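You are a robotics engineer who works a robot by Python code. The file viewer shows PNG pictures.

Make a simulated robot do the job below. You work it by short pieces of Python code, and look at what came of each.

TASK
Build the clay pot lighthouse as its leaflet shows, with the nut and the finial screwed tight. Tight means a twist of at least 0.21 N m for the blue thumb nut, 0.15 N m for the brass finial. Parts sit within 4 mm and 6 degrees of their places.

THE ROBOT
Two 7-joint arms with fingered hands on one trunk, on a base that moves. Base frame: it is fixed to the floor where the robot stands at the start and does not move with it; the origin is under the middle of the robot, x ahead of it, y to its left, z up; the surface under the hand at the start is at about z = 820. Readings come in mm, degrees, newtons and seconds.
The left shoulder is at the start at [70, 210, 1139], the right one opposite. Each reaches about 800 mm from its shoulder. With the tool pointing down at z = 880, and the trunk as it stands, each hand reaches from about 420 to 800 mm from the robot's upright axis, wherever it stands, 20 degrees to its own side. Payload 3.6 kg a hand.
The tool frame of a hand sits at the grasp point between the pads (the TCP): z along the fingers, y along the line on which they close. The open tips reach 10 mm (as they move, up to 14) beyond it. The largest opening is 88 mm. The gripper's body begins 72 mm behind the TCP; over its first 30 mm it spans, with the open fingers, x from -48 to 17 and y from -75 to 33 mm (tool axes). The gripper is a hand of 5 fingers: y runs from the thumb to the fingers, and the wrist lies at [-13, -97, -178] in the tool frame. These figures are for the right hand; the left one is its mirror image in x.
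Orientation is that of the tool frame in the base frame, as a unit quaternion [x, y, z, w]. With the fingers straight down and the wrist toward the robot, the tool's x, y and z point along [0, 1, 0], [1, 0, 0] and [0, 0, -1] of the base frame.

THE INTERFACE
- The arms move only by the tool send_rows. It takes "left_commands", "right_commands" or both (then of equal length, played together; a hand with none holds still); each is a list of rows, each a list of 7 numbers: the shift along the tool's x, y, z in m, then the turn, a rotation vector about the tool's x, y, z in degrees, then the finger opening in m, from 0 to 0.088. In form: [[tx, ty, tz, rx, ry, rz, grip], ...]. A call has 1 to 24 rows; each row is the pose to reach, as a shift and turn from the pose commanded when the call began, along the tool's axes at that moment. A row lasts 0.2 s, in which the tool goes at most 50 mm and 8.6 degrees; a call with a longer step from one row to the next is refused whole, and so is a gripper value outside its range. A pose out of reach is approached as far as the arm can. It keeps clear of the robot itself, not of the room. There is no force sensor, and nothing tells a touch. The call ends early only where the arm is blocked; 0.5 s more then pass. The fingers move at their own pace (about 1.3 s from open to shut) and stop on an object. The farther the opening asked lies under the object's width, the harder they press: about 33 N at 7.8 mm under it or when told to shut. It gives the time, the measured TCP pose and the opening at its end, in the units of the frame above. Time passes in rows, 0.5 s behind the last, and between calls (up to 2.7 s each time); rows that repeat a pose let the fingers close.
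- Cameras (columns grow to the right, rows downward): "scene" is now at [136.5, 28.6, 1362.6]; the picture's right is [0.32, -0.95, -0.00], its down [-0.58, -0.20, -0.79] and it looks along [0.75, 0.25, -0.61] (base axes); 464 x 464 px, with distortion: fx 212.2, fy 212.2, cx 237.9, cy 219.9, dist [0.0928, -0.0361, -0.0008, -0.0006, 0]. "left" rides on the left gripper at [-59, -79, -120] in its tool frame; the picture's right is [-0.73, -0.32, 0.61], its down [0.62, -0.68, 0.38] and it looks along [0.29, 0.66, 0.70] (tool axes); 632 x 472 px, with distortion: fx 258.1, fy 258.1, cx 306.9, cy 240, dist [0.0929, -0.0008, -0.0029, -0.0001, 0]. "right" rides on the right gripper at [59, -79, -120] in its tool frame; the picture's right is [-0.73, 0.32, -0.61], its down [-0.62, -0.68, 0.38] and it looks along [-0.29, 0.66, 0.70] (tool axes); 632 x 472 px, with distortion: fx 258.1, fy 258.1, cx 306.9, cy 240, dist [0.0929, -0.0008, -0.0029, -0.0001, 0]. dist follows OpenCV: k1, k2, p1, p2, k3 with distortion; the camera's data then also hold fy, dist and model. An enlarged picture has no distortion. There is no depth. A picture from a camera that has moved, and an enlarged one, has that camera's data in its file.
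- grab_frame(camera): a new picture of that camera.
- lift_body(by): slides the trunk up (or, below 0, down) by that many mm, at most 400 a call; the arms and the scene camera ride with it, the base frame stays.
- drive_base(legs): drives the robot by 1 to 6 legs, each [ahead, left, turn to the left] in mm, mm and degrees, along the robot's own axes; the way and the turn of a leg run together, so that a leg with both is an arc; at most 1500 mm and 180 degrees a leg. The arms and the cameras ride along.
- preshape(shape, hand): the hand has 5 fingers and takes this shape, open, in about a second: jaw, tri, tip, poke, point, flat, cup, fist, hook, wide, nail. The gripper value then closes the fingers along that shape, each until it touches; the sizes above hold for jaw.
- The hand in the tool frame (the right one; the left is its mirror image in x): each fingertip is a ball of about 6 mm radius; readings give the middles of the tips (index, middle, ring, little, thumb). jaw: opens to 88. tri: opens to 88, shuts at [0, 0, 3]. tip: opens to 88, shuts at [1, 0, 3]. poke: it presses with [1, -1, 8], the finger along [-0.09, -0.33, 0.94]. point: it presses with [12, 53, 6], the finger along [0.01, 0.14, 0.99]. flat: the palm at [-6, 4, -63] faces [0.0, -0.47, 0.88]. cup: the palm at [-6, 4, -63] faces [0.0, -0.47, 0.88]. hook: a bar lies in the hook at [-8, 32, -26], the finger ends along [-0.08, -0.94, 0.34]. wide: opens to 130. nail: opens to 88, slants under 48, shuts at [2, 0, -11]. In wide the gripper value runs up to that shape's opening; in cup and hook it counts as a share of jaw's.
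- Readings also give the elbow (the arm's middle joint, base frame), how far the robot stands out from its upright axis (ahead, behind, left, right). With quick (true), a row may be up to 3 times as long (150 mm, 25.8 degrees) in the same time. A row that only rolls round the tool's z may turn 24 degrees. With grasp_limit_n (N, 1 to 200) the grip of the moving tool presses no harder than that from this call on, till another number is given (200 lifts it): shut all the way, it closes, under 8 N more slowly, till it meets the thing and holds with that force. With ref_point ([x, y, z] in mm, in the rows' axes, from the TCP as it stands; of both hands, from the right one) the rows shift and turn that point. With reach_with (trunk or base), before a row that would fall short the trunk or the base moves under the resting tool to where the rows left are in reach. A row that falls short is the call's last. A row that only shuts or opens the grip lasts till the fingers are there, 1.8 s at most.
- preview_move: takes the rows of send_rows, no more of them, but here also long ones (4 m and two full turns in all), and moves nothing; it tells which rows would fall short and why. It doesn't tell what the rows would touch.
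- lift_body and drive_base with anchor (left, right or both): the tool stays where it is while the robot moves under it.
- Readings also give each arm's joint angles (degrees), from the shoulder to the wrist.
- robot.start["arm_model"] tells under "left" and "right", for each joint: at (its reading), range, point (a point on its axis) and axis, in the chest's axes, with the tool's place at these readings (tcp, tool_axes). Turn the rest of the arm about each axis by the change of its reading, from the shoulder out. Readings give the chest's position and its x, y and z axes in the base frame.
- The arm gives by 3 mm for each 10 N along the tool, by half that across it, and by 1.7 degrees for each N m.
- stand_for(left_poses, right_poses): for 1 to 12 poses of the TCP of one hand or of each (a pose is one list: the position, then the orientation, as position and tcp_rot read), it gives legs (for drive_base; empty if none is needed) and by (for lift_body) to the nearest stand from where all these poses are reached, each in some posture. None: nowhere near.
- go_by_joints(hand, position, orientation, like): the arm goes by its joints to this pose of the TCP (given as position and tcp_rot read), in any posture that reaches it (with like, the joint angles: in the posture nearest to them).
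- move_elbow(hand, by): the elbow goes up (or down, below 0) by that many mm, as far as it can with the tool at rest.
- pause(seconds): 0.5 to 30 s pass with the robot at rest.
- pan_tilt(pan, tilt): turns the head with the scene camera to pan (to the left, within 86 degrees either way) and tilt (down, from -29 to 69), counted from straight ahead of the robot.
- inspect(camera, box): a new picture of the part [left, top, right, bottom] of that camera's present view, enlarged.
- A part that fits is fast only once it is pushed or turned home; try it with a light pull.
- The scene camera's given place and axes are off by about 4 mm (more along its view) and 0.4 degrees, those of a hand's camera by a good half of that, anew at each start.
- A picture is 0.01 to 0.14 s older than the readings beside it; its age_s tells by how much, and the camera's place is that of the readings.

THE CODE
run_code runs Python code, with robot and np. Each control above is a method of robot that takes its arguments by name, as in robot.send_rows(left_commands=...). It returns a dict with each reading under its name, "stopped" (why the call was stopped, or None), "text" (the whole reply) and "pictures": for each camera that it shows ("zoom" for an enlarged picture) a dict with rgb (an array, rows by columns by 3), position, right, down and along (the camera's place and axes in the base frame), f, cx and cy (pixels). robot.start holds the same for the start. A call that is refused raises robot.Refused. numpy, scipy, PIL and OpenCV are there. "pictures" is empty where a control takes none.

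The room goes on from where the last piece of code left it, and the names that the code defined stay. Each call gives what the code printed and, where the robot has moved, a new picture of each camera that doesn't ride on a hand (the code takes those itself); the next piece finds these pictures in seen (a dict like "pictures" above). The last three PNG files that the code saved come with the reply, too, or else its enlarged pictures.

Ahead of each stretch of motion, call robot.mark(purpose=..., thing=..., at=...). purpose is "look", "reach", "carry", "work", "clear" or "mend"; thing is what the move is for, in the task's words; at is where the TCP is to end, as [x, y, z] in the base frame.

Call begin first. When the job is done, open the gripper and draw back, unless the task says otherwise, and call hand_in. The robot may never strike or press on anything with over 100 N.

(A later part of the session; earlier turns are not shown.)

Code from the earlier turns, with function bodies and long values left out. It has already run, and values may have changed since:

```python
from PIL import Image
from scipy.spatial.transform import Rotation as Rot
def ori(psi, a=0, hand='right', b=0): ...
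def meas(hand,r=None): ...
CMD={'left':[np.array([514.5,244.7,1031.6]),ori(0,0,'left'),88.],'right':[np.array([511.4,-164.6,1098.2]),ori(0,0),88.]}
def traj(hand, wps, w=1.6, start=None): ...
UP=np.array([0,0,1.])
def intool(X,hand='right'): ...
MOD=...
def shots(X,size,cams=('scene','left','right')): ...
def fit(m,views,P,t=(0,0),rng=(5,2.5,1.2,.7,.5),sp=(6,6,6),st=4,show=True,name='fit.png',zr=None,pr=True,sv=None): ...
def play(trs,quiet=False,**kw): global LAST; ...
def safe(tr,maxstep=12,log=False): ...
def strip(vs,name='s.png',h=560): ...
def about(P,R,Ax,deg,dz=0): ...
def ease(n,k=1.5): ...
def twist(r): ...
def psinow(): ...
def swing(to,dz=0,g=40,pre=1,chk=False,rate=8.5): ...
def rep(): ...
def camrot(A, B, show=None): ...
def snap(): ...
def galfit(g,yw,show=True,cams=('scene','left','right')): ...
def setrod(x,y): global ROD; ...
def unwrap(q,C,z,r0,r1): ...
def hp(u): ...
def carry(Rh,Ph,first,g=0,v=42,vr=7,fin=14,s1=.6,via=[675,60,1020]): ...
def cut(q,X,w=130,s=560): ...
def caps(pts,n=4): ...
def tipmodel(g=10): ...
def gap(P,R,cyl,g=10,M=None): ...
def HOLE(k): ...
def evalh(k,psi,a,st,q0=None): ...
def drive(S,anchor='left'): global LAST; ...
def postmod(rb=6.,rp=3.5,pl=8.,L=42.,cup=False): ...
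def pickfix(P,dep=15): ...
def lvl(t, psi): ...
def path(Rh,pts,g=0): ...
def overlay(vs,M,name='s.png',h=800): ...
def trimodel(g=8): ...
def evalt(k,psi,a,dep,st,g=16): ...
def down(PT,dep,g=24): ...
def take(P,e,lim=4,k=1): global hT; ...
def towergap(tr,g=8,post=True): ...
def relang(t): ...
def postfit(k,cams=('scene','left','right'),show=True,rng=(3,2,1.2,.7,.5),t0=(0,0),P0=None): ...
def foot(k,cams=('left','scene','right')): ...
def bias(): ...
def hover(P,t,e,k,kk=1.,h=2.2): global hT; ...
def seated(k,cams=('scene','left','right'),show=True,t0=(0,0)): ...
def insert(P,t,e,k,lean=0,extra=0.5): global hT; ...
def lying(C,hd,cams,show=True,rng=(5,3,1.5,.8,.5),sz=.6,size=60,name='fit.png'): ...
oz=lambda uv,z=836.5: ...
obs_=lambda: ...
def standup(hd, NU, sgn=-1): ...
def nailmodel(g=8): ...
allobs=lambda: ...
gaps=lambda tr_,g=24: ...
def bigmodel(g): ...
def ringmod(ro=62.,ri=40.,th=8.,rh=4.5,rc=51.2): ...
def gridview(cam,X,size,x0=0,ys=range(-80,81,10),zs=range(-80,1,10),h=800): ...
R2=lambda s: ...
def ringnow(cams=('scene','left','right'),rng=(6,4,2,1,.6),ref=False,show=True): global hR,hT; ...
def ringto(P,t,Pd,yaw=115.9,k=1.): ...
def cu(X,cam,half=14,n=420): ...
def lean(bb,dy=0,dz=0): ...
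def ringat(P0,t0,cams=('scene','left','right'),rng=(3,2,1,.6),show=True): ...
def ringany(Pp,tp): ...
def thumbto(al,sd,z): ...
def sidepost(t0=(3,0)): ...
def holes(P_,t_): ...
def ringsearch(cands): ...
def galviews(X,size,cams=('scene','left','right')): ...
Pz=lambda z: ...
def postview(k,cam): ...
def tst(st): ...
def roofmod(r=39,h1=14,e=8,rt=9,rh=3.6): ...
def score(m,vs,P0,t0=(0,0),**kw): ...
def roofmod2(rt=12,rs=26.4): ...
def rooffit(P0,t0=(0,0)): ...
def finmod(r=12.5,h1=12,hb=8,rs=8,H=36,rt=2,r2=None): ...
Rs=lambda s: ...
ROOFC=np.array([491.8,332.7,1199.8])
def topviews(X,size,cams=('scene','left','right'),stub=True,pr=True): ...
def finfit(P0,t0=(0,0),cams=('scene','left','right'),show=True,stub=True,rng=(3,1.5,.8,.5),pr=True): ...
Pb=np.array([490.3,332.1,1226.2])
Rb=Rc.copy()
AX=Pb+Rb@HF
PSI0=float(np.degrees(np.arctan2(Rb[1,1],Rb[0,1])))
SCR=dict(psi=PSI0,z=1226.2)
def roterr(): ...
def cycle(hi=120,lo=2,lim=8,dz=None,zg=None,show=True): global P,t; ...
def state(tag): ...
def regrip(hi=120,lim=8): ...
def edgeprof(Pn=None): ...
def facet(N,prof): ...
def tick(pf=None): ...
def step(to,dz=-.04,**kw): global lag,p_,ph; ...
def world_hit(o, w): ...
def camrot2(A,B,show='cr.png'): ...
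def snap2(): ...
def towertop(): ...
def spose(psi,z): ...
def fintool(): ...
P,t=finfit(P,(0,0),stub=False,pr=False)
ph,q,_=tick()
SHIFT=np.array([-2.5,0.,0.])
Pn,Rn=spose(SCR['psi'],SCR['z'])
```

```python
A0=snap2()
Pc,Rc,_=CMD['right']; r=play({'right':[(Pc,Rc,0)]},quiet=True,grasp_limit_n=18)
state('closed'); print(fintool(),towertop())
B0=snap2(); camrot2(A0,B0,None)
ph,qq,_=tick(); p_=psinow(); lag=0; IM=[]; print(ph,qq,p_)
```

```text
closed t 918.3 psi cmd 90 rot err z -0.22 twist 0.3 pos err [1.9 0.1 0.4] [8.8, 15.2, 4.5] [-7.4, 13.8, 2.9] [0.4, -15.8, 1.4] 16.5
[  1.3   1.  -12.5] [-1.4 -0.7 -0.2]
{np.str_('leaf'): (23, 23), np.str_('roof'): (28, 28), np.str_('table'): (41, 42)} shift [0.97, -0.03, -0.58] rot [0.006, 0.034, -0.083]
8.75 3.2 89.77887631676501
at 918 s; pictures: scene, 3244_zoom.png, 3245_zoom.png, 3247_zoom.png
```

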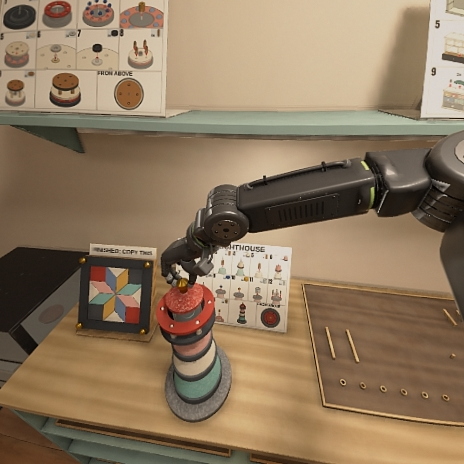

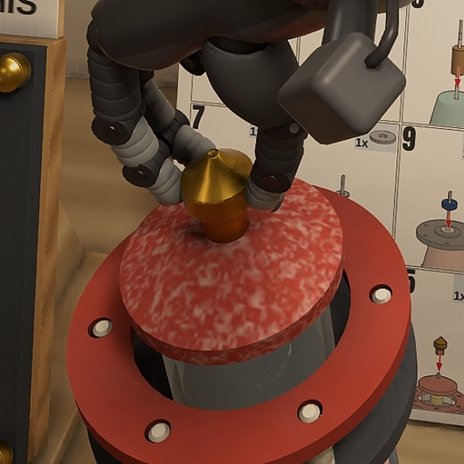

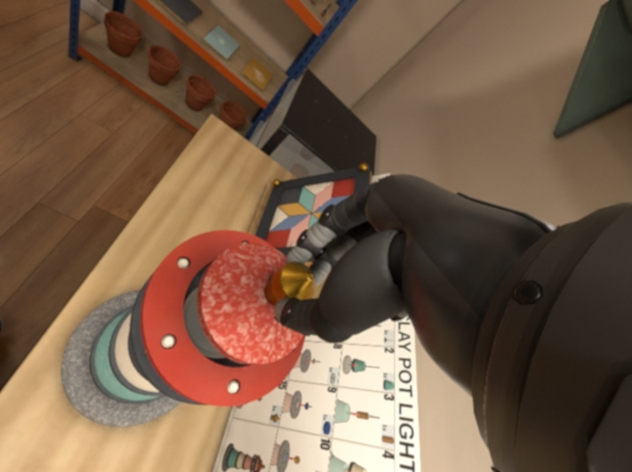

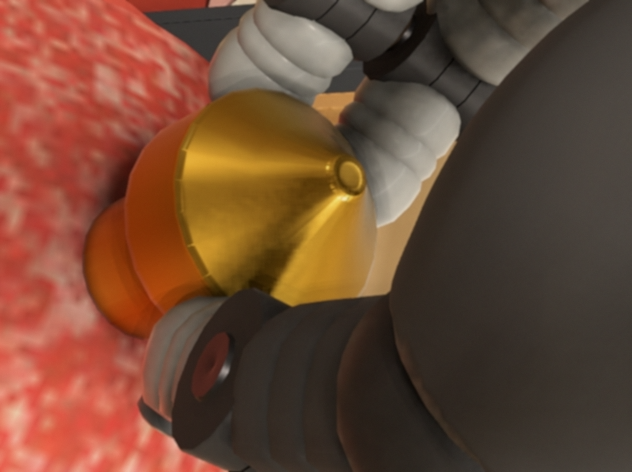

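```python
def tstep(to,dsh):
    global SHIFT
    SHIFT=SHIFT+np.array([dsh,0,0]); tw,d=step(to,dz=-.02)
    print('   fin',fintool(),'tower',towertop(),'SHIFT',SHIFT)
tstep(83,1.0)
```

```text
turned t 919.3 psi cmd 83 rot err z -0.21 twist 2.8 pos err [ 1.7 -0.1  0.8] [8.0, 14.2, 3.8] [-6.9, 13.7, 2.8] [-2.2, -15.3, 2.0] 14.6
   tick 9.25 4.2 lag step 7.5 total 7.5
   fin [ -0.6   1.1 -11.7] tower [-1.2 -0.7 -0.2] SHIFT [-1.5  0.   0. ]
at 919 s; pictures: scene, 3251_zoom.png, 3253_zoom.png, 3255_zoom.png
```

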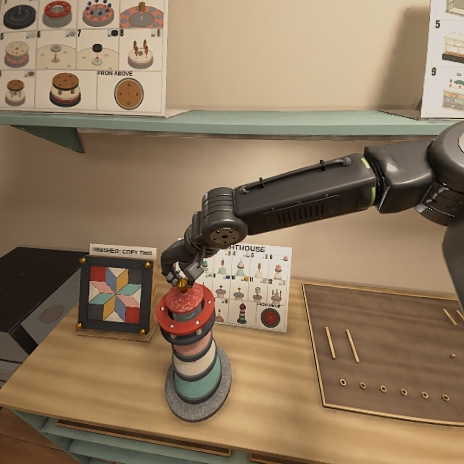

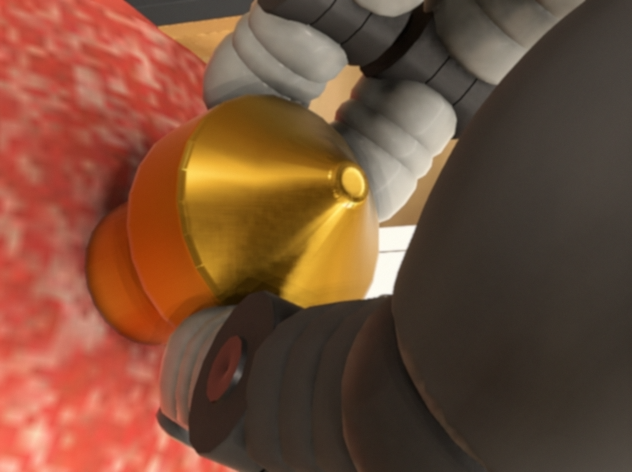

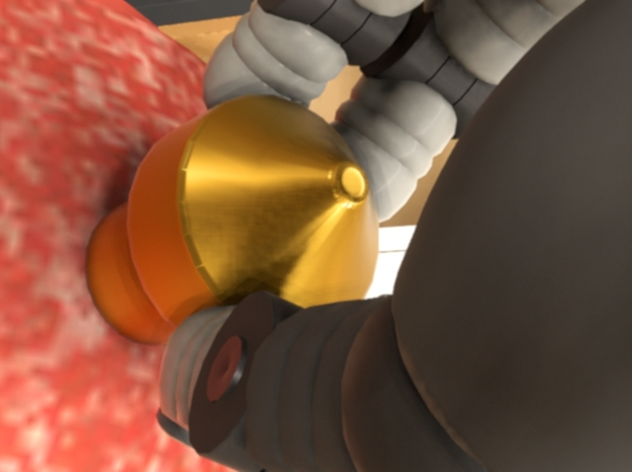

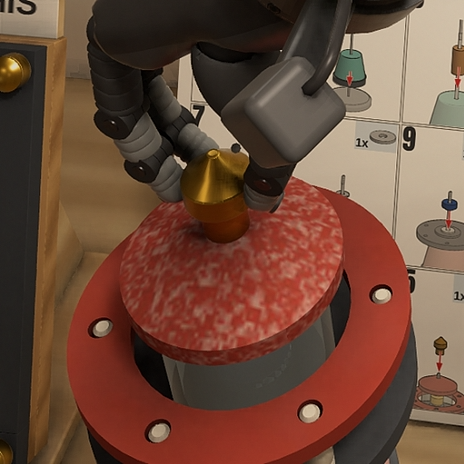

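```python
tstep(76,1.0)
```

```text
turned t 920.5 psi cmd 76 rot err z 0.10 twist 2.6 pos err [ 3.5 -0.2  0.1] [6.5, 14.6, 3.6] [-6.9, 13.7, 2.8] [-2.8, -14.4, 1.5] 14.0
   tick 7.0 3.1 lag step 4.4 total 11.9
   fin [  0.4   0.2 -12.8] tower [-1.2 -0.7 -0.2] SHIFT [-0.5  0.   0. ]
at 920 s; pictures: scene, 3259_zoom.png, 3261_zoom.png, 3263_zoom.png
```

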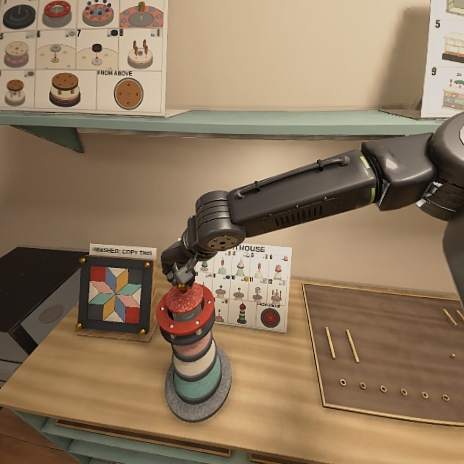

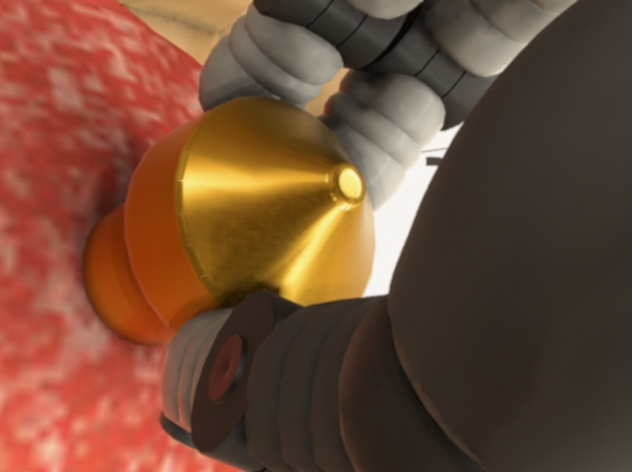

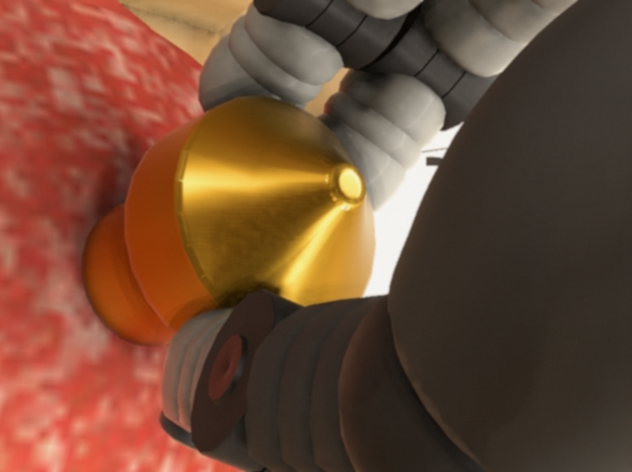

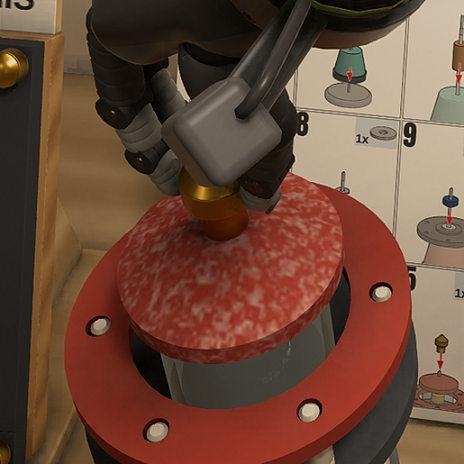

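```python
SC1=shots(ROOFC-12*UP,100,('scene',))
tstep(69,0.8)
```

```text
turned t 921.4 psi cmd 69 rot err z 0.03 twist 2.4 pos err [ 4.8 -0.8  0. ] [7.3, 14.1, 3.0] [-6.9, 13.7, 2.8] [-2.2, -14.7, 2.1] 14.1
   tick 0.25 2.4 lag step 0.3 total 12.2
   fin [  0.6   0.7 -12.4] tower [-1.3 -0.7 -0.2] SHIFT [0.3 0.  0. ]
at 921 s; pictures: scene, 3269_zoom.png, 3271_zoom.png, 3273_zoom.png
```

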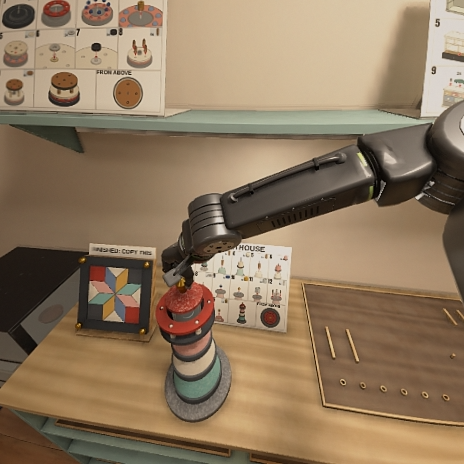

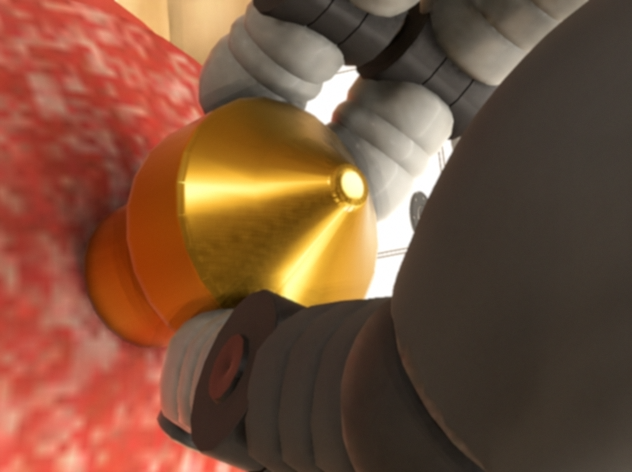

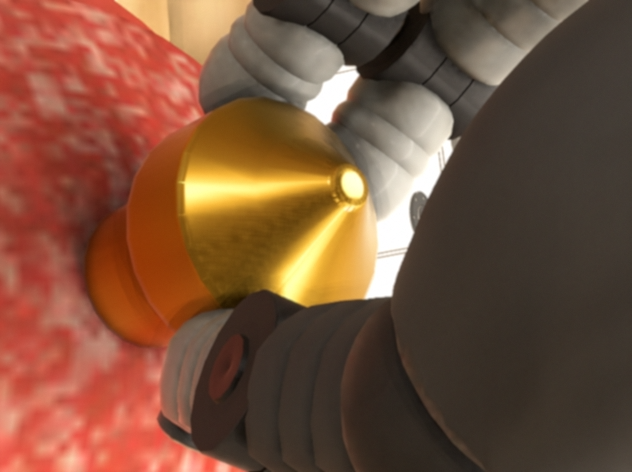

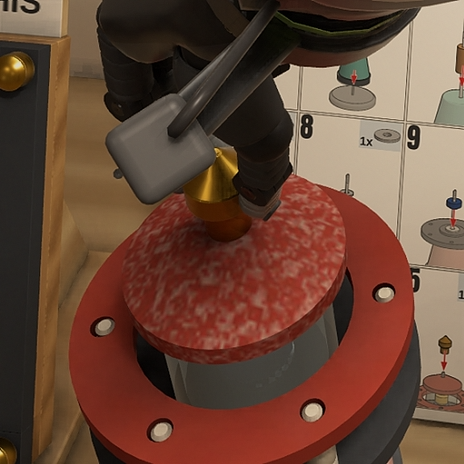

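```python
tstep(61,0.0)
```

```text
turned t 922.4 psi cmd 61 rot err z 0.16 twist 2.4 pos err [ 4.7 -1.3  0.2] [7.3, 14.1, 3.0] [-6.9, 13.7, 2.8] [-2.2, -14.7, 2.1] 14.1
   tick 6.5 2.2 lag step -0.9 total 11.4
   fin [  0.6   1.2 -12.8] tower [-1.4 -0.6 -0.2] SHIFT [0.3 0.  0. ]
at 922 s; pictures: scene, 3277_zoom.png, 3279_zoom.png, 3281_zoom.png
```

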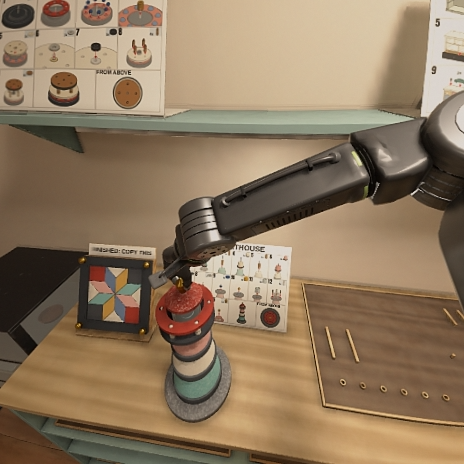

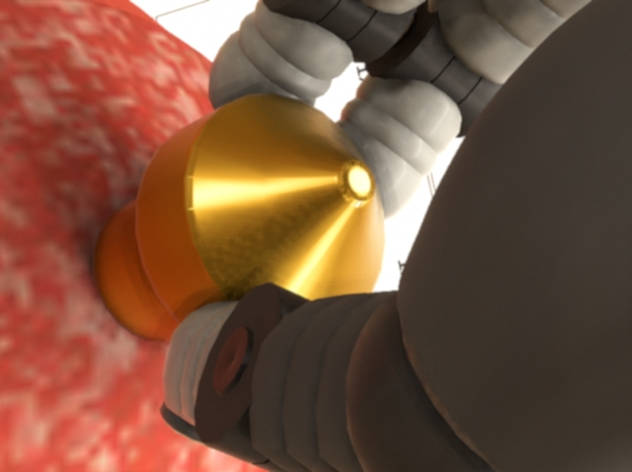

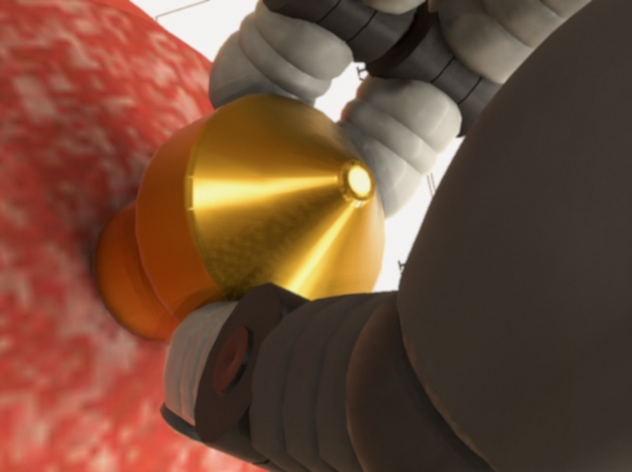

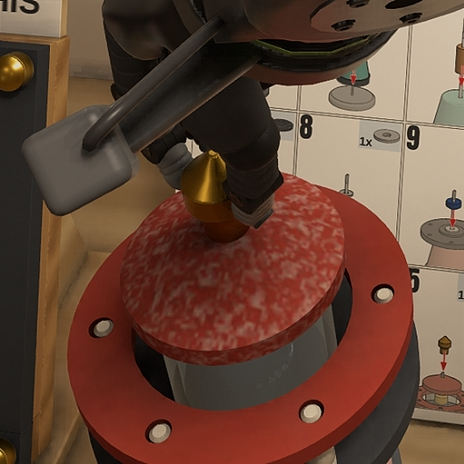

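```python
tstep(53,0.0)
```

```text
turned t 923.3 psi cmd 53 rot err z -0.08 twist 2.6 pos err [ 4.9 -2.   0.1] [9.4, 14.5, 3.0] [-7.0, 12.9, 3.4] [-1.4, -15.2, 1.6] 14.2
   tick 14.25 3.0 lag step 1.0 total 12.4
   fin [  0.9   0.9 -12.5] tower [-1.5 -0.6 -0.2] SHIFT [0.3 0.  0. ]
at 923 s; pictures: scene, 3285_zoom.png, 3287_zoom.png, 3289_zoom.png
```

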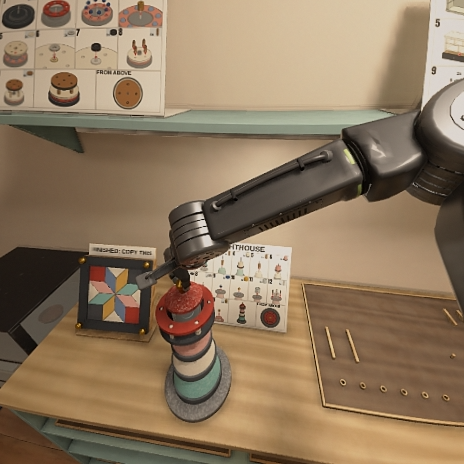

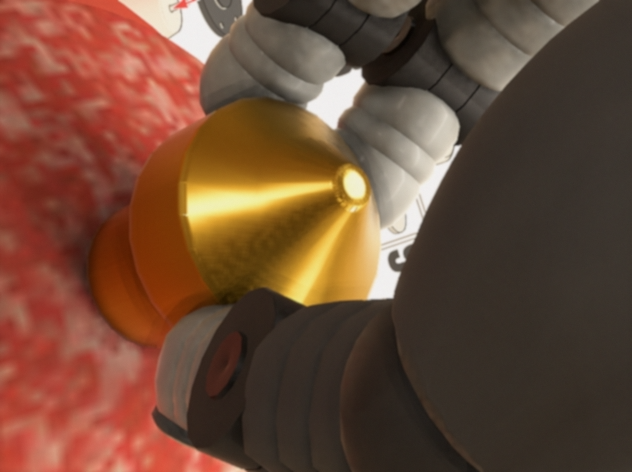

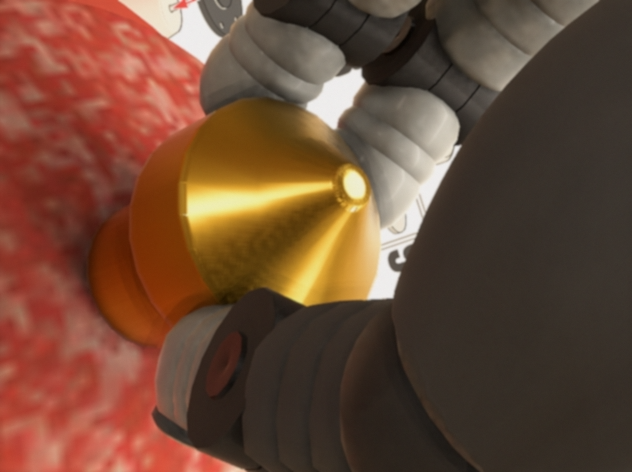

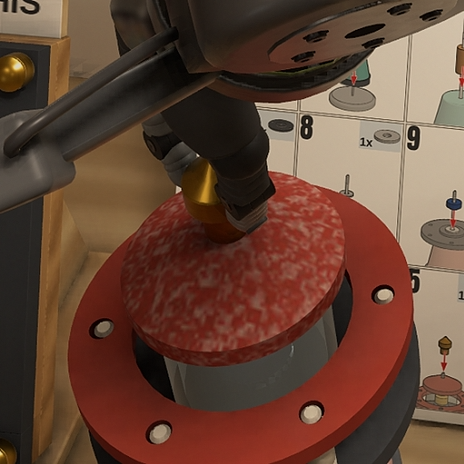

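```python
def tloop(tos):
    global SHIFT
    for to in tos:
        tw,d=step(to,dz=-.03); ft=fintool(); tt=towertop(); print('   fin',ft,'tower',tt)
        if lag>17 or tw>4.5 or np.linalg.norm(tt[:2]-[-1.4,-.7])>.9: break
tloop([45,37,29])
```

```text
turned t 924.2 psi cmd 45 rot err z 0.19 twist 2.2 pos err [ 3.1 -2.4 -0.3] [9.4, 14.5, 3.0] [-7.0, 12.9, 3.4] [-1.0, -16.0, 1.7] 14.1
   tick 8.0 2.3 lag step 1.5 total 13.8
   fin [ -0.4  -0.4 -13.2] tower [-2.8 -1.3 -0.2]
at 924 s; pictures: scene, 3293_zoom.png, 3295_zoom.png, 3297_zoom.png
```

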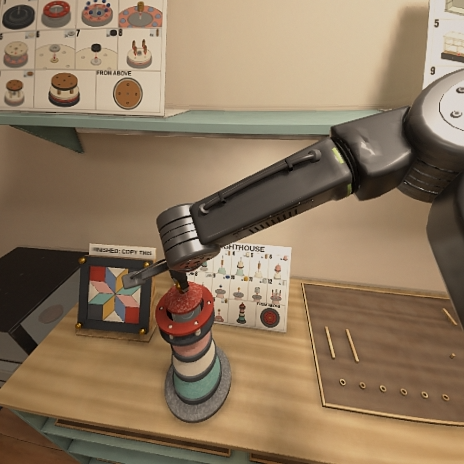

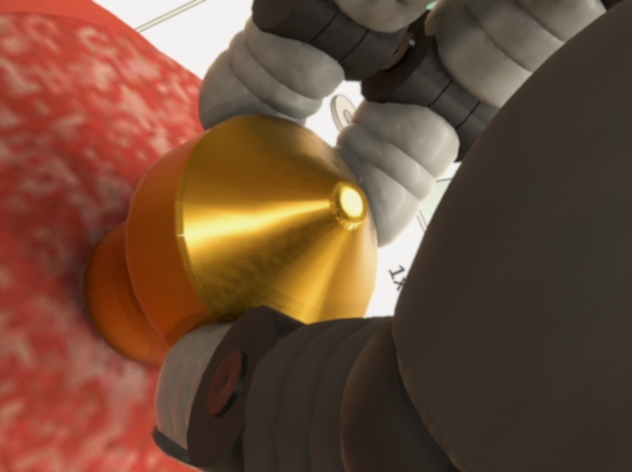

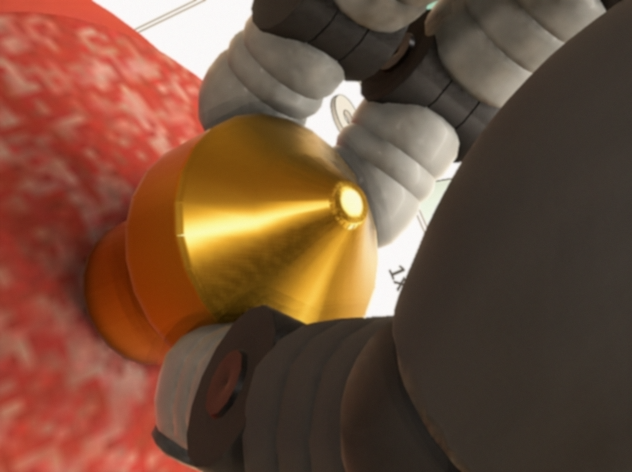

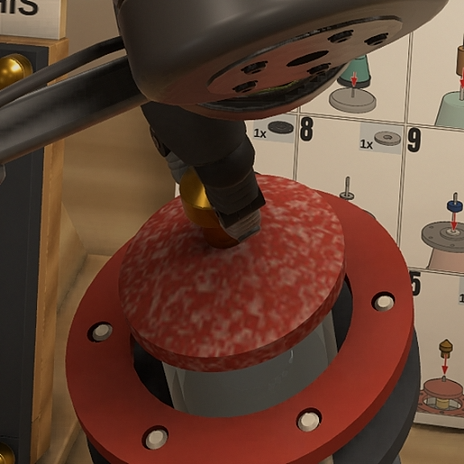

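```python
tstep(41,-2.4)
```

```text
turned t 925.1 psi cmd 41 rot err z 0.44 twist 2.2 pos err [ 2.4 -1.2  0.6] [9.3, 12.4, 2.4] [-6.9, 11.3, 2.9] [-1.0, -16.0, 1.7] 14.1
   tick 7.5 3.8 lag step 3.2 total 17.1
   fin [ -0.7   0.3 -12.2] tower [-2.8 -1.4 -0.2] SHIFT [-2.1  0.   0. ]
at 925 s; pictures: scene, 3301_zoom.png, 3303_zoom.png, 3305_zoom.png
```

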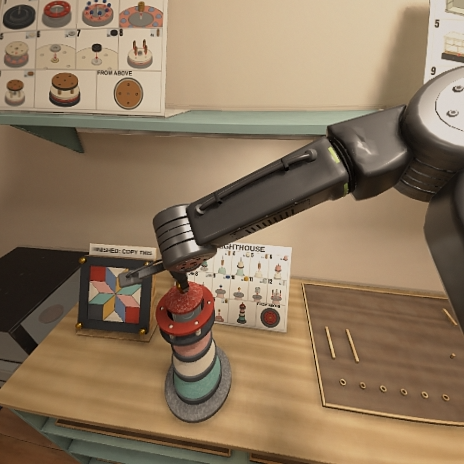

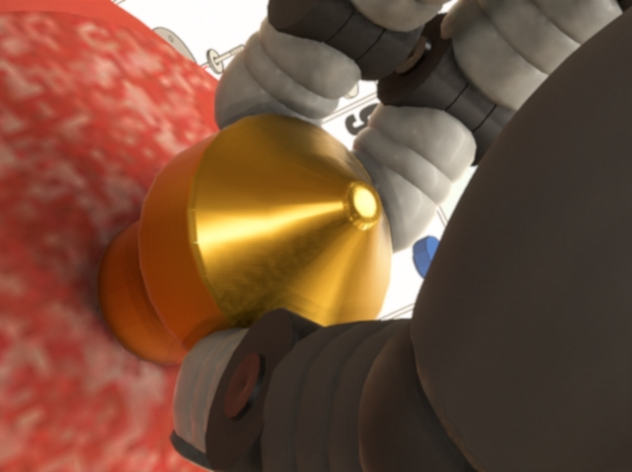

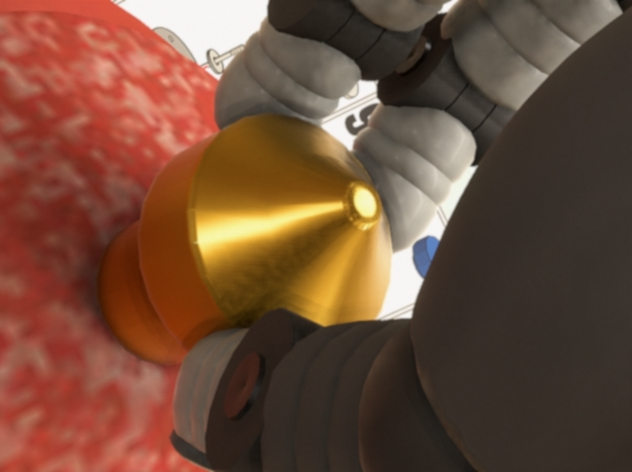

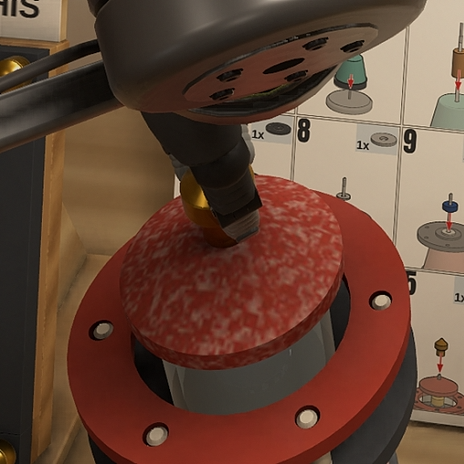

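```python
print(MOD['base'])
Pr,tr_=ringat(np.array([491.,332,1153.6]),(0,0,115),cams=('scene','left'))
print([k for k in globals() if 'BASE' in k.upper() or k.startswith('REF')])
v=shots(np.array([492,332.8,835.]),190,('scene',)); Image.fromarray(v[0]['rgb']).save('b.png')
```

```text
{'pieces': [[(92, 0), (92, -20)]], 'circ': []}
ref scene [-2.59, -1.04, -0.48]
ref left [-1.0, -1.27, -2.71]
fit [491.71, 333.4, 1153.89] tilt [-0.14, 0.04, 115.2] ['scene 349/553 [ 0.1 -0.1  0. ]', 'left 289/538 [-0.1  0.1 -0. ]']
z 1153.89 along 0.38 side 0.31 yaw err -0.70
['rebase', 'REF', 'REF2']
at 925 s; pictures: fit.png, b.png
```

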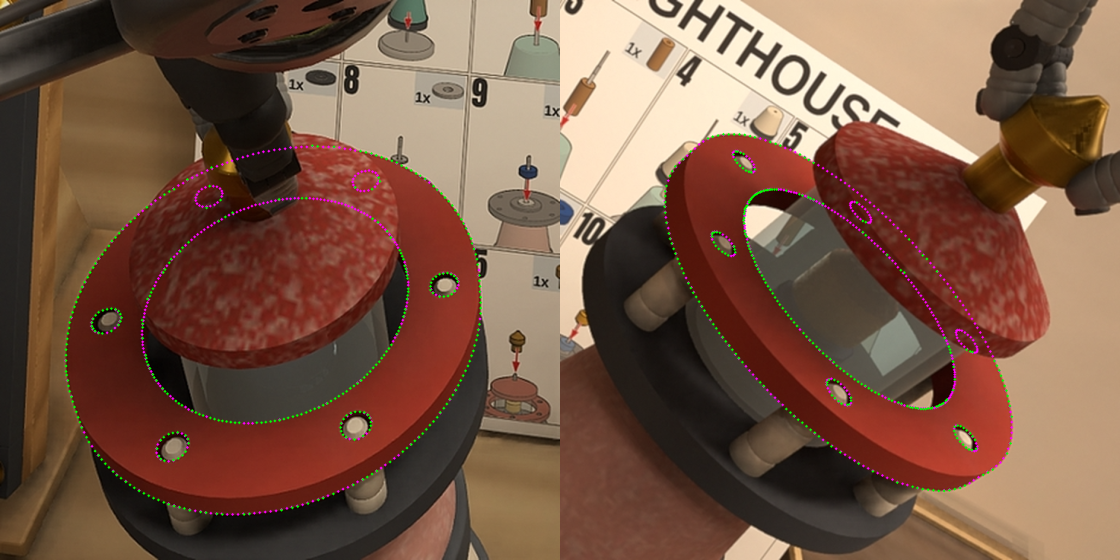

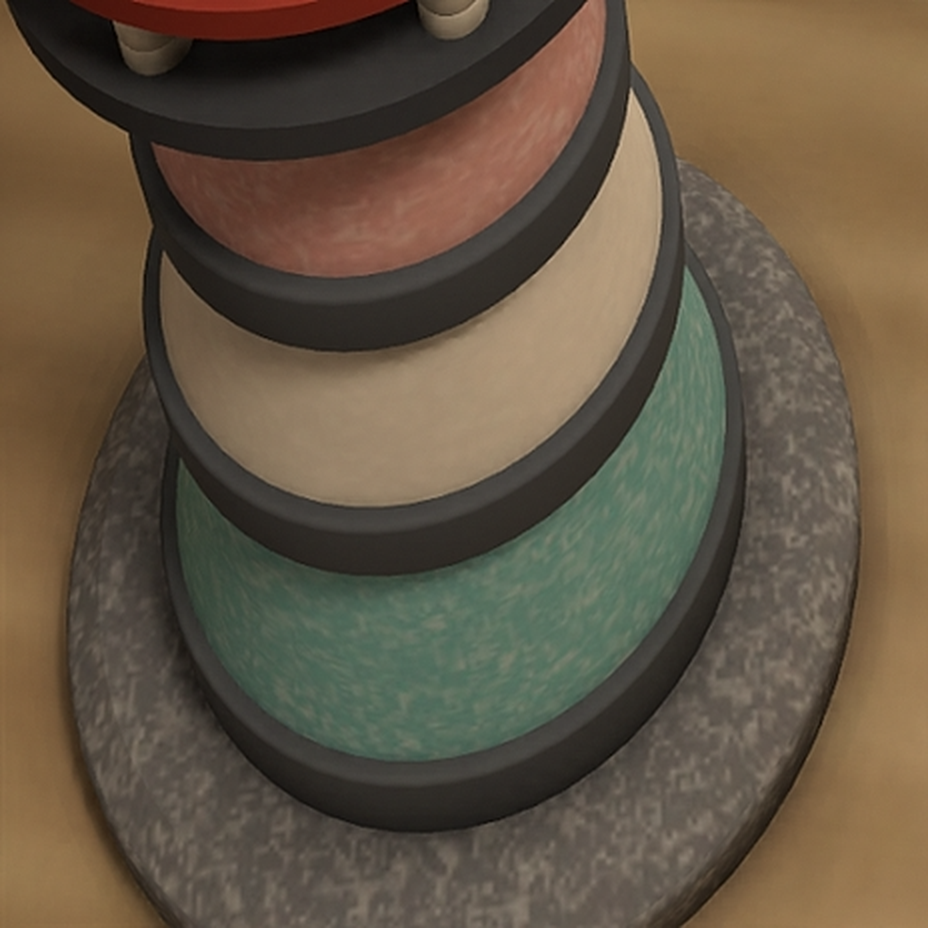

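```python
tstep(35,0.3)
```

```text
turned t 925.9 psi cmd 35 rot err z 0.33 twist 2.8 pos err [ 2.6 -1.5  0.6] [9.3, 12.4, 2.4] [-6.9, 11.3, 2.9] [-1.6, -16.0, 1.9] 14.0
   tick 4.25 2.9 lag step 2.9 total 20.0
   fin [  0.9   1.  -12.1] tower [-3.1 -0.9 -0.2] SHIFT [-1.8  0.   0. ]
at 926 s; pictures: scene, 3319_zoom.png, 3321_zoom.png, 3323_zoom.png
```

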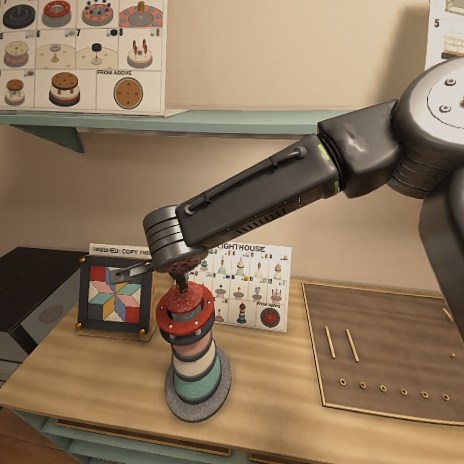

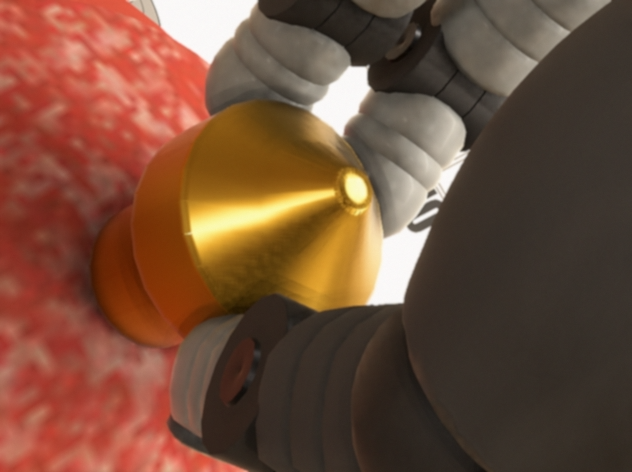

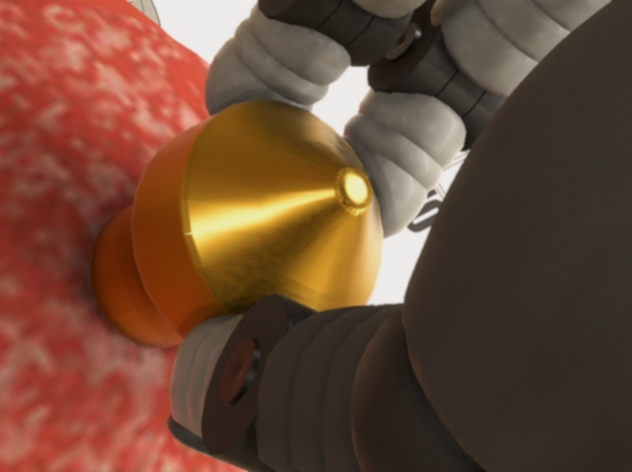

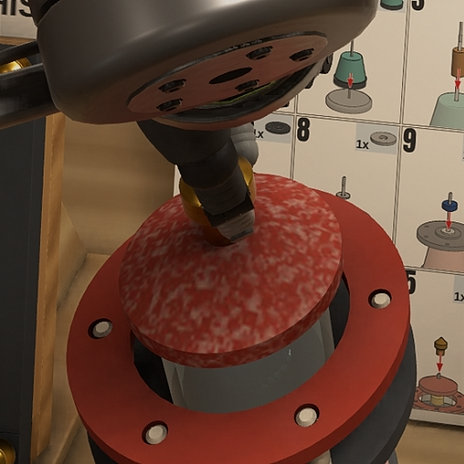

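```python
robot.mark(purpose='clear',thing='brass finial',at=[float(x) for x in CMD['right'][0]])
A=snap2(); e0=roterr(); m0=meas('right'); ph0=tick()[0]
Pc,Rc,_=CMD['right']; r=play({'right':[(Pc,Rc,36)]},quiet=True)
B=snap2(); state('opened'); print('reading: rot err before %.2f after %.2f'%(e0,roterr()),'shift',meas('right')[0]-m0[0], Rot.from_matrix(meas('right')[1]@m0[1].T).as_rotvec(degrees=True).round(2).tolist())
x=camrot2(A,B); print('tick',ph0,tick()[:2],fintool(),towertop())
Image.open('cr.png').save('cr2.png')
```

```text
opened t 927.2 psi cmd 35 rot err z -0.03 twist -0.7 pos err [ 2.5 -0.1  0.2] [6.8, 23.8, 2.9] [-7.8, 23.8, 2.6] [0.2, -25.2, 2.2] 36.6
reading: rot err before 0.33 after -0.03 shift [-0.1  1.4 -0.4] [0.0, -0.0, -0.36]
{np.str_('leaf'): (15, 17), np.str_('roof'): (20, 21), np.str_('table'): (49, 56)} shift [-0.38, 1.61, 0.34] rot [0.015, -0.045, -0.521]
tick 4.25 (5.0, 3.4) [ -0.3  -1.5 -12.5] [-2.6 -1.3 -0.3]
at 927 s; pictures: scene, cr.png, cr2.png
```

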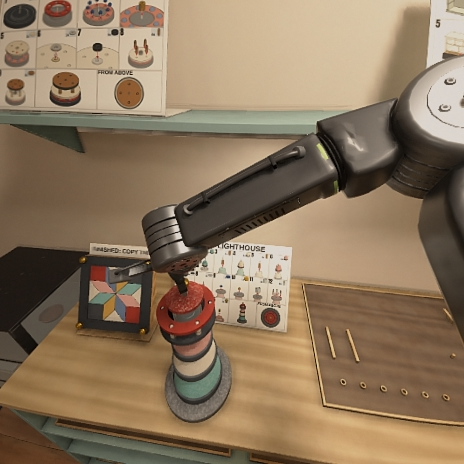

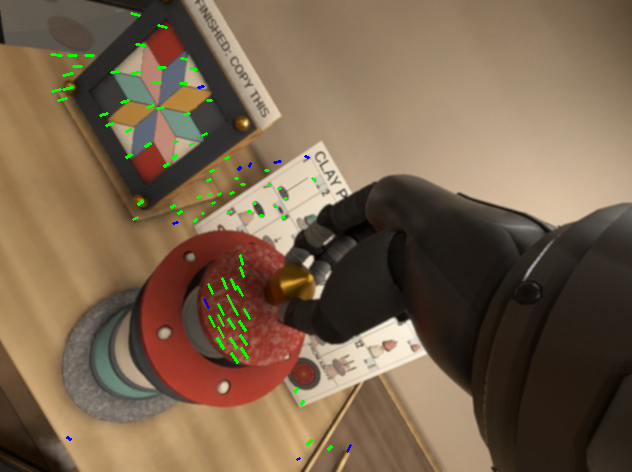

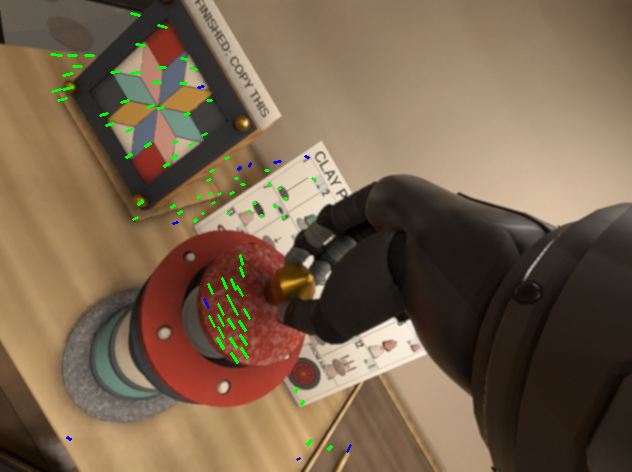

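```python
Pc,Rc,_=CMD['right']
Rend=ori(25)
wps=[(Pc+[0,0,22],Rc,40,12,7),(Pc+[0,0,48],Rc,44,22,7),(np.array([545,235,1285.]),ori(30),60,38,7),(np.array([600,110,1270.]),Rend,70,40,7)]
tr=traj('right',wps)
for p,R_,g in tr: print(p,round(g))
safe(tr,25)
```

```text
[ 490.   332.3 1226.3] 38
[ 490.   332.3 1235.7] 40
[ 490.   332.3 1249.4] 43
[ 492.8  327.4 1265.5] 47
[ 504.6  306.5 1274.5] 52
[ 521.4  276.8 1278.8] 57
[ 538.   246.9 1282.7] 61
[ 553.6  215.4 1282.5] 64
[ 568.1  182.5 1278.7] 66
[ 582.6  149.5 1274.7] 69
[ 595.2  121.  1271.3] 70
[ 600.  110. 1270.] 70
emu step 6.7 err 0.0 end [ 146.   58. -129.  129.   83.  -69.   73.]
12 rows; every row is in reach
at 927 s; pictures: scene
```

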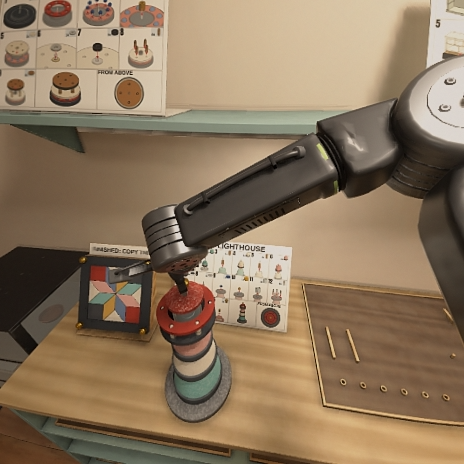

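```python
robot.mark(purpose='clear',thing='brass finial',at=[600,110,1270])
r=play({'right':tr},grasp_limit_n=200)
Pr,tr_=ringat(np.array([491.,332,1153.6]),(0,0,115),cams=('scene','left'))
v=shots(np.array([491,332.,1030.]),470,('scene','left')); strip(v,'s.png',900)
v=shots(np.array([491,332.,1175.]),170,('scene','left')); strip(v,'s2.png',800)
```

```text
right t 930.2 pos [ 600.6  107.4 1270.3] err [ 0.6 -2.6  0.3] rot err [-0.17, 0.38, -0.09] open 69.2 q [145.6, 58.2, -129.4, 129.5, 81.8, -68.8, 74.0] elb [491.1, -234.1, 1474.6]
stopped: None | chest [100.2, 71.3, 1336.5] base [99.8, 66.7, 30.1]
ref scene [-2.6, -0.61, -0.52]
ref left [-0.88, -0.82, -2.92]
fit [491.67, 333.44, 1153.9] tilt [-0.15, 0.05, 115.24] ['scene 343/553 [ 0.1 -0.1 -0. ]', 'left 277/537 [-0.1  0.1  0. ]']
z 1153.90 along 0.42 side 0.36 yaw err -0.66
at 930 s; pictures: scene, fit.png, s.png, s2.png
```

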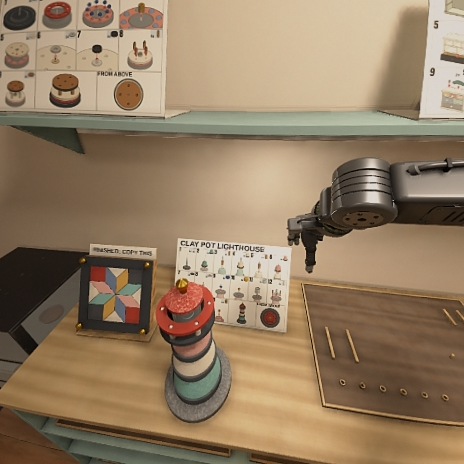

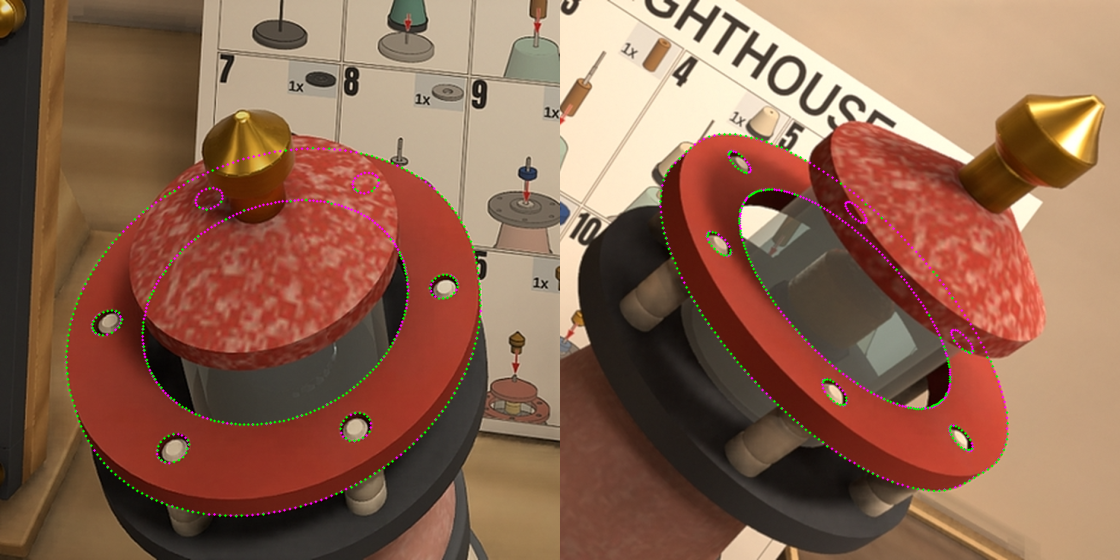

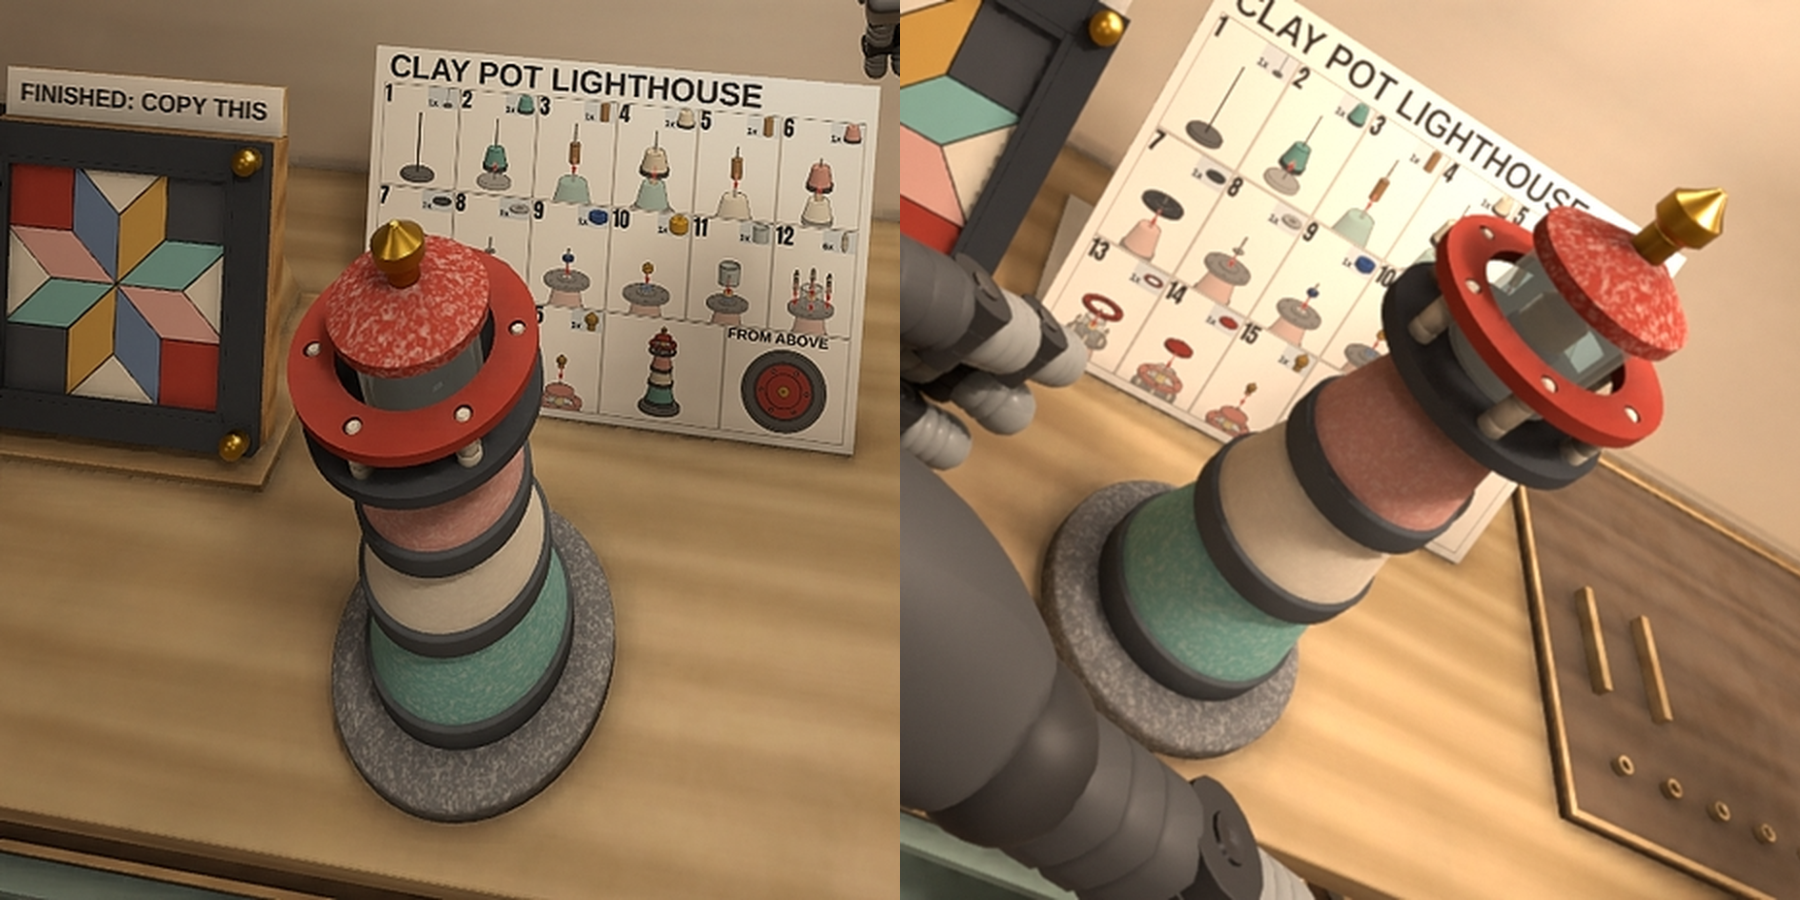

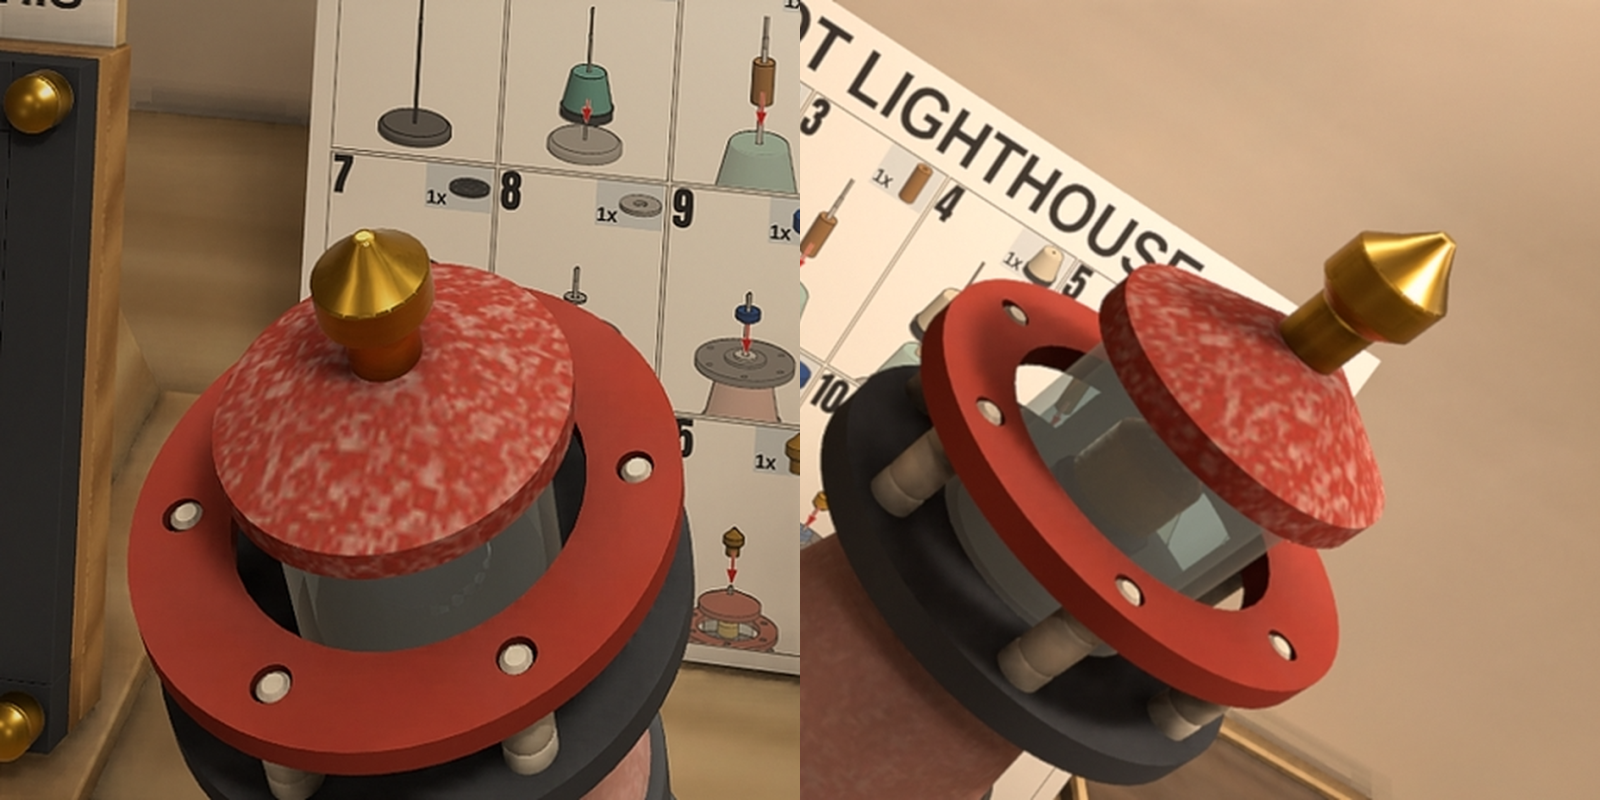

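```python
try:
    res_=finfit(P+np.array([-1.3,-.4,0]),(0,0),stub=False); print(res_)
except Exception as e: print('finfit',e)
ims=[]
try:
    v=shots(np.array([491,332.,1160.]),190,('right',)); Image.fromarray(v[0]['rgb']).save('r.png')
except Exception as e: print('right',e)
F=robot.grab_frame(camera='right')['pictures']['right']; Image.fromarray(F['rgb']).save('rf.png')
q=robot.inspect(camera='scene',box=[280,260,464,444])['pictures']['zoom']; Image.fromarray(q['rgb']).save('tray.png')
```

```text
ref scene [-2.76, -0.85, -0.3] 
ref left [-1.18, -0.65, -2.69] 
ref right [0.0, 0.0, 0.0] 
fit [492.82, 333.42, 1235.99] tilt [0.04, 0.73] ['scene 92/144 [0. 0. 0.]', 'left 106/203 [ 0. -0. -0.]', 'right 0/0 [0. 0. 0.]']
foot - rod [0.36, 0.65] foot z 1199.99 tilt [0.04, 0.73] in tool [250.4  -2.3  34.4]
(array([ 492.8,  333.4, 1236. ]), array([0. , 0.7]))
at 930 s; pictures: r.png, rf.png, tray.png
```

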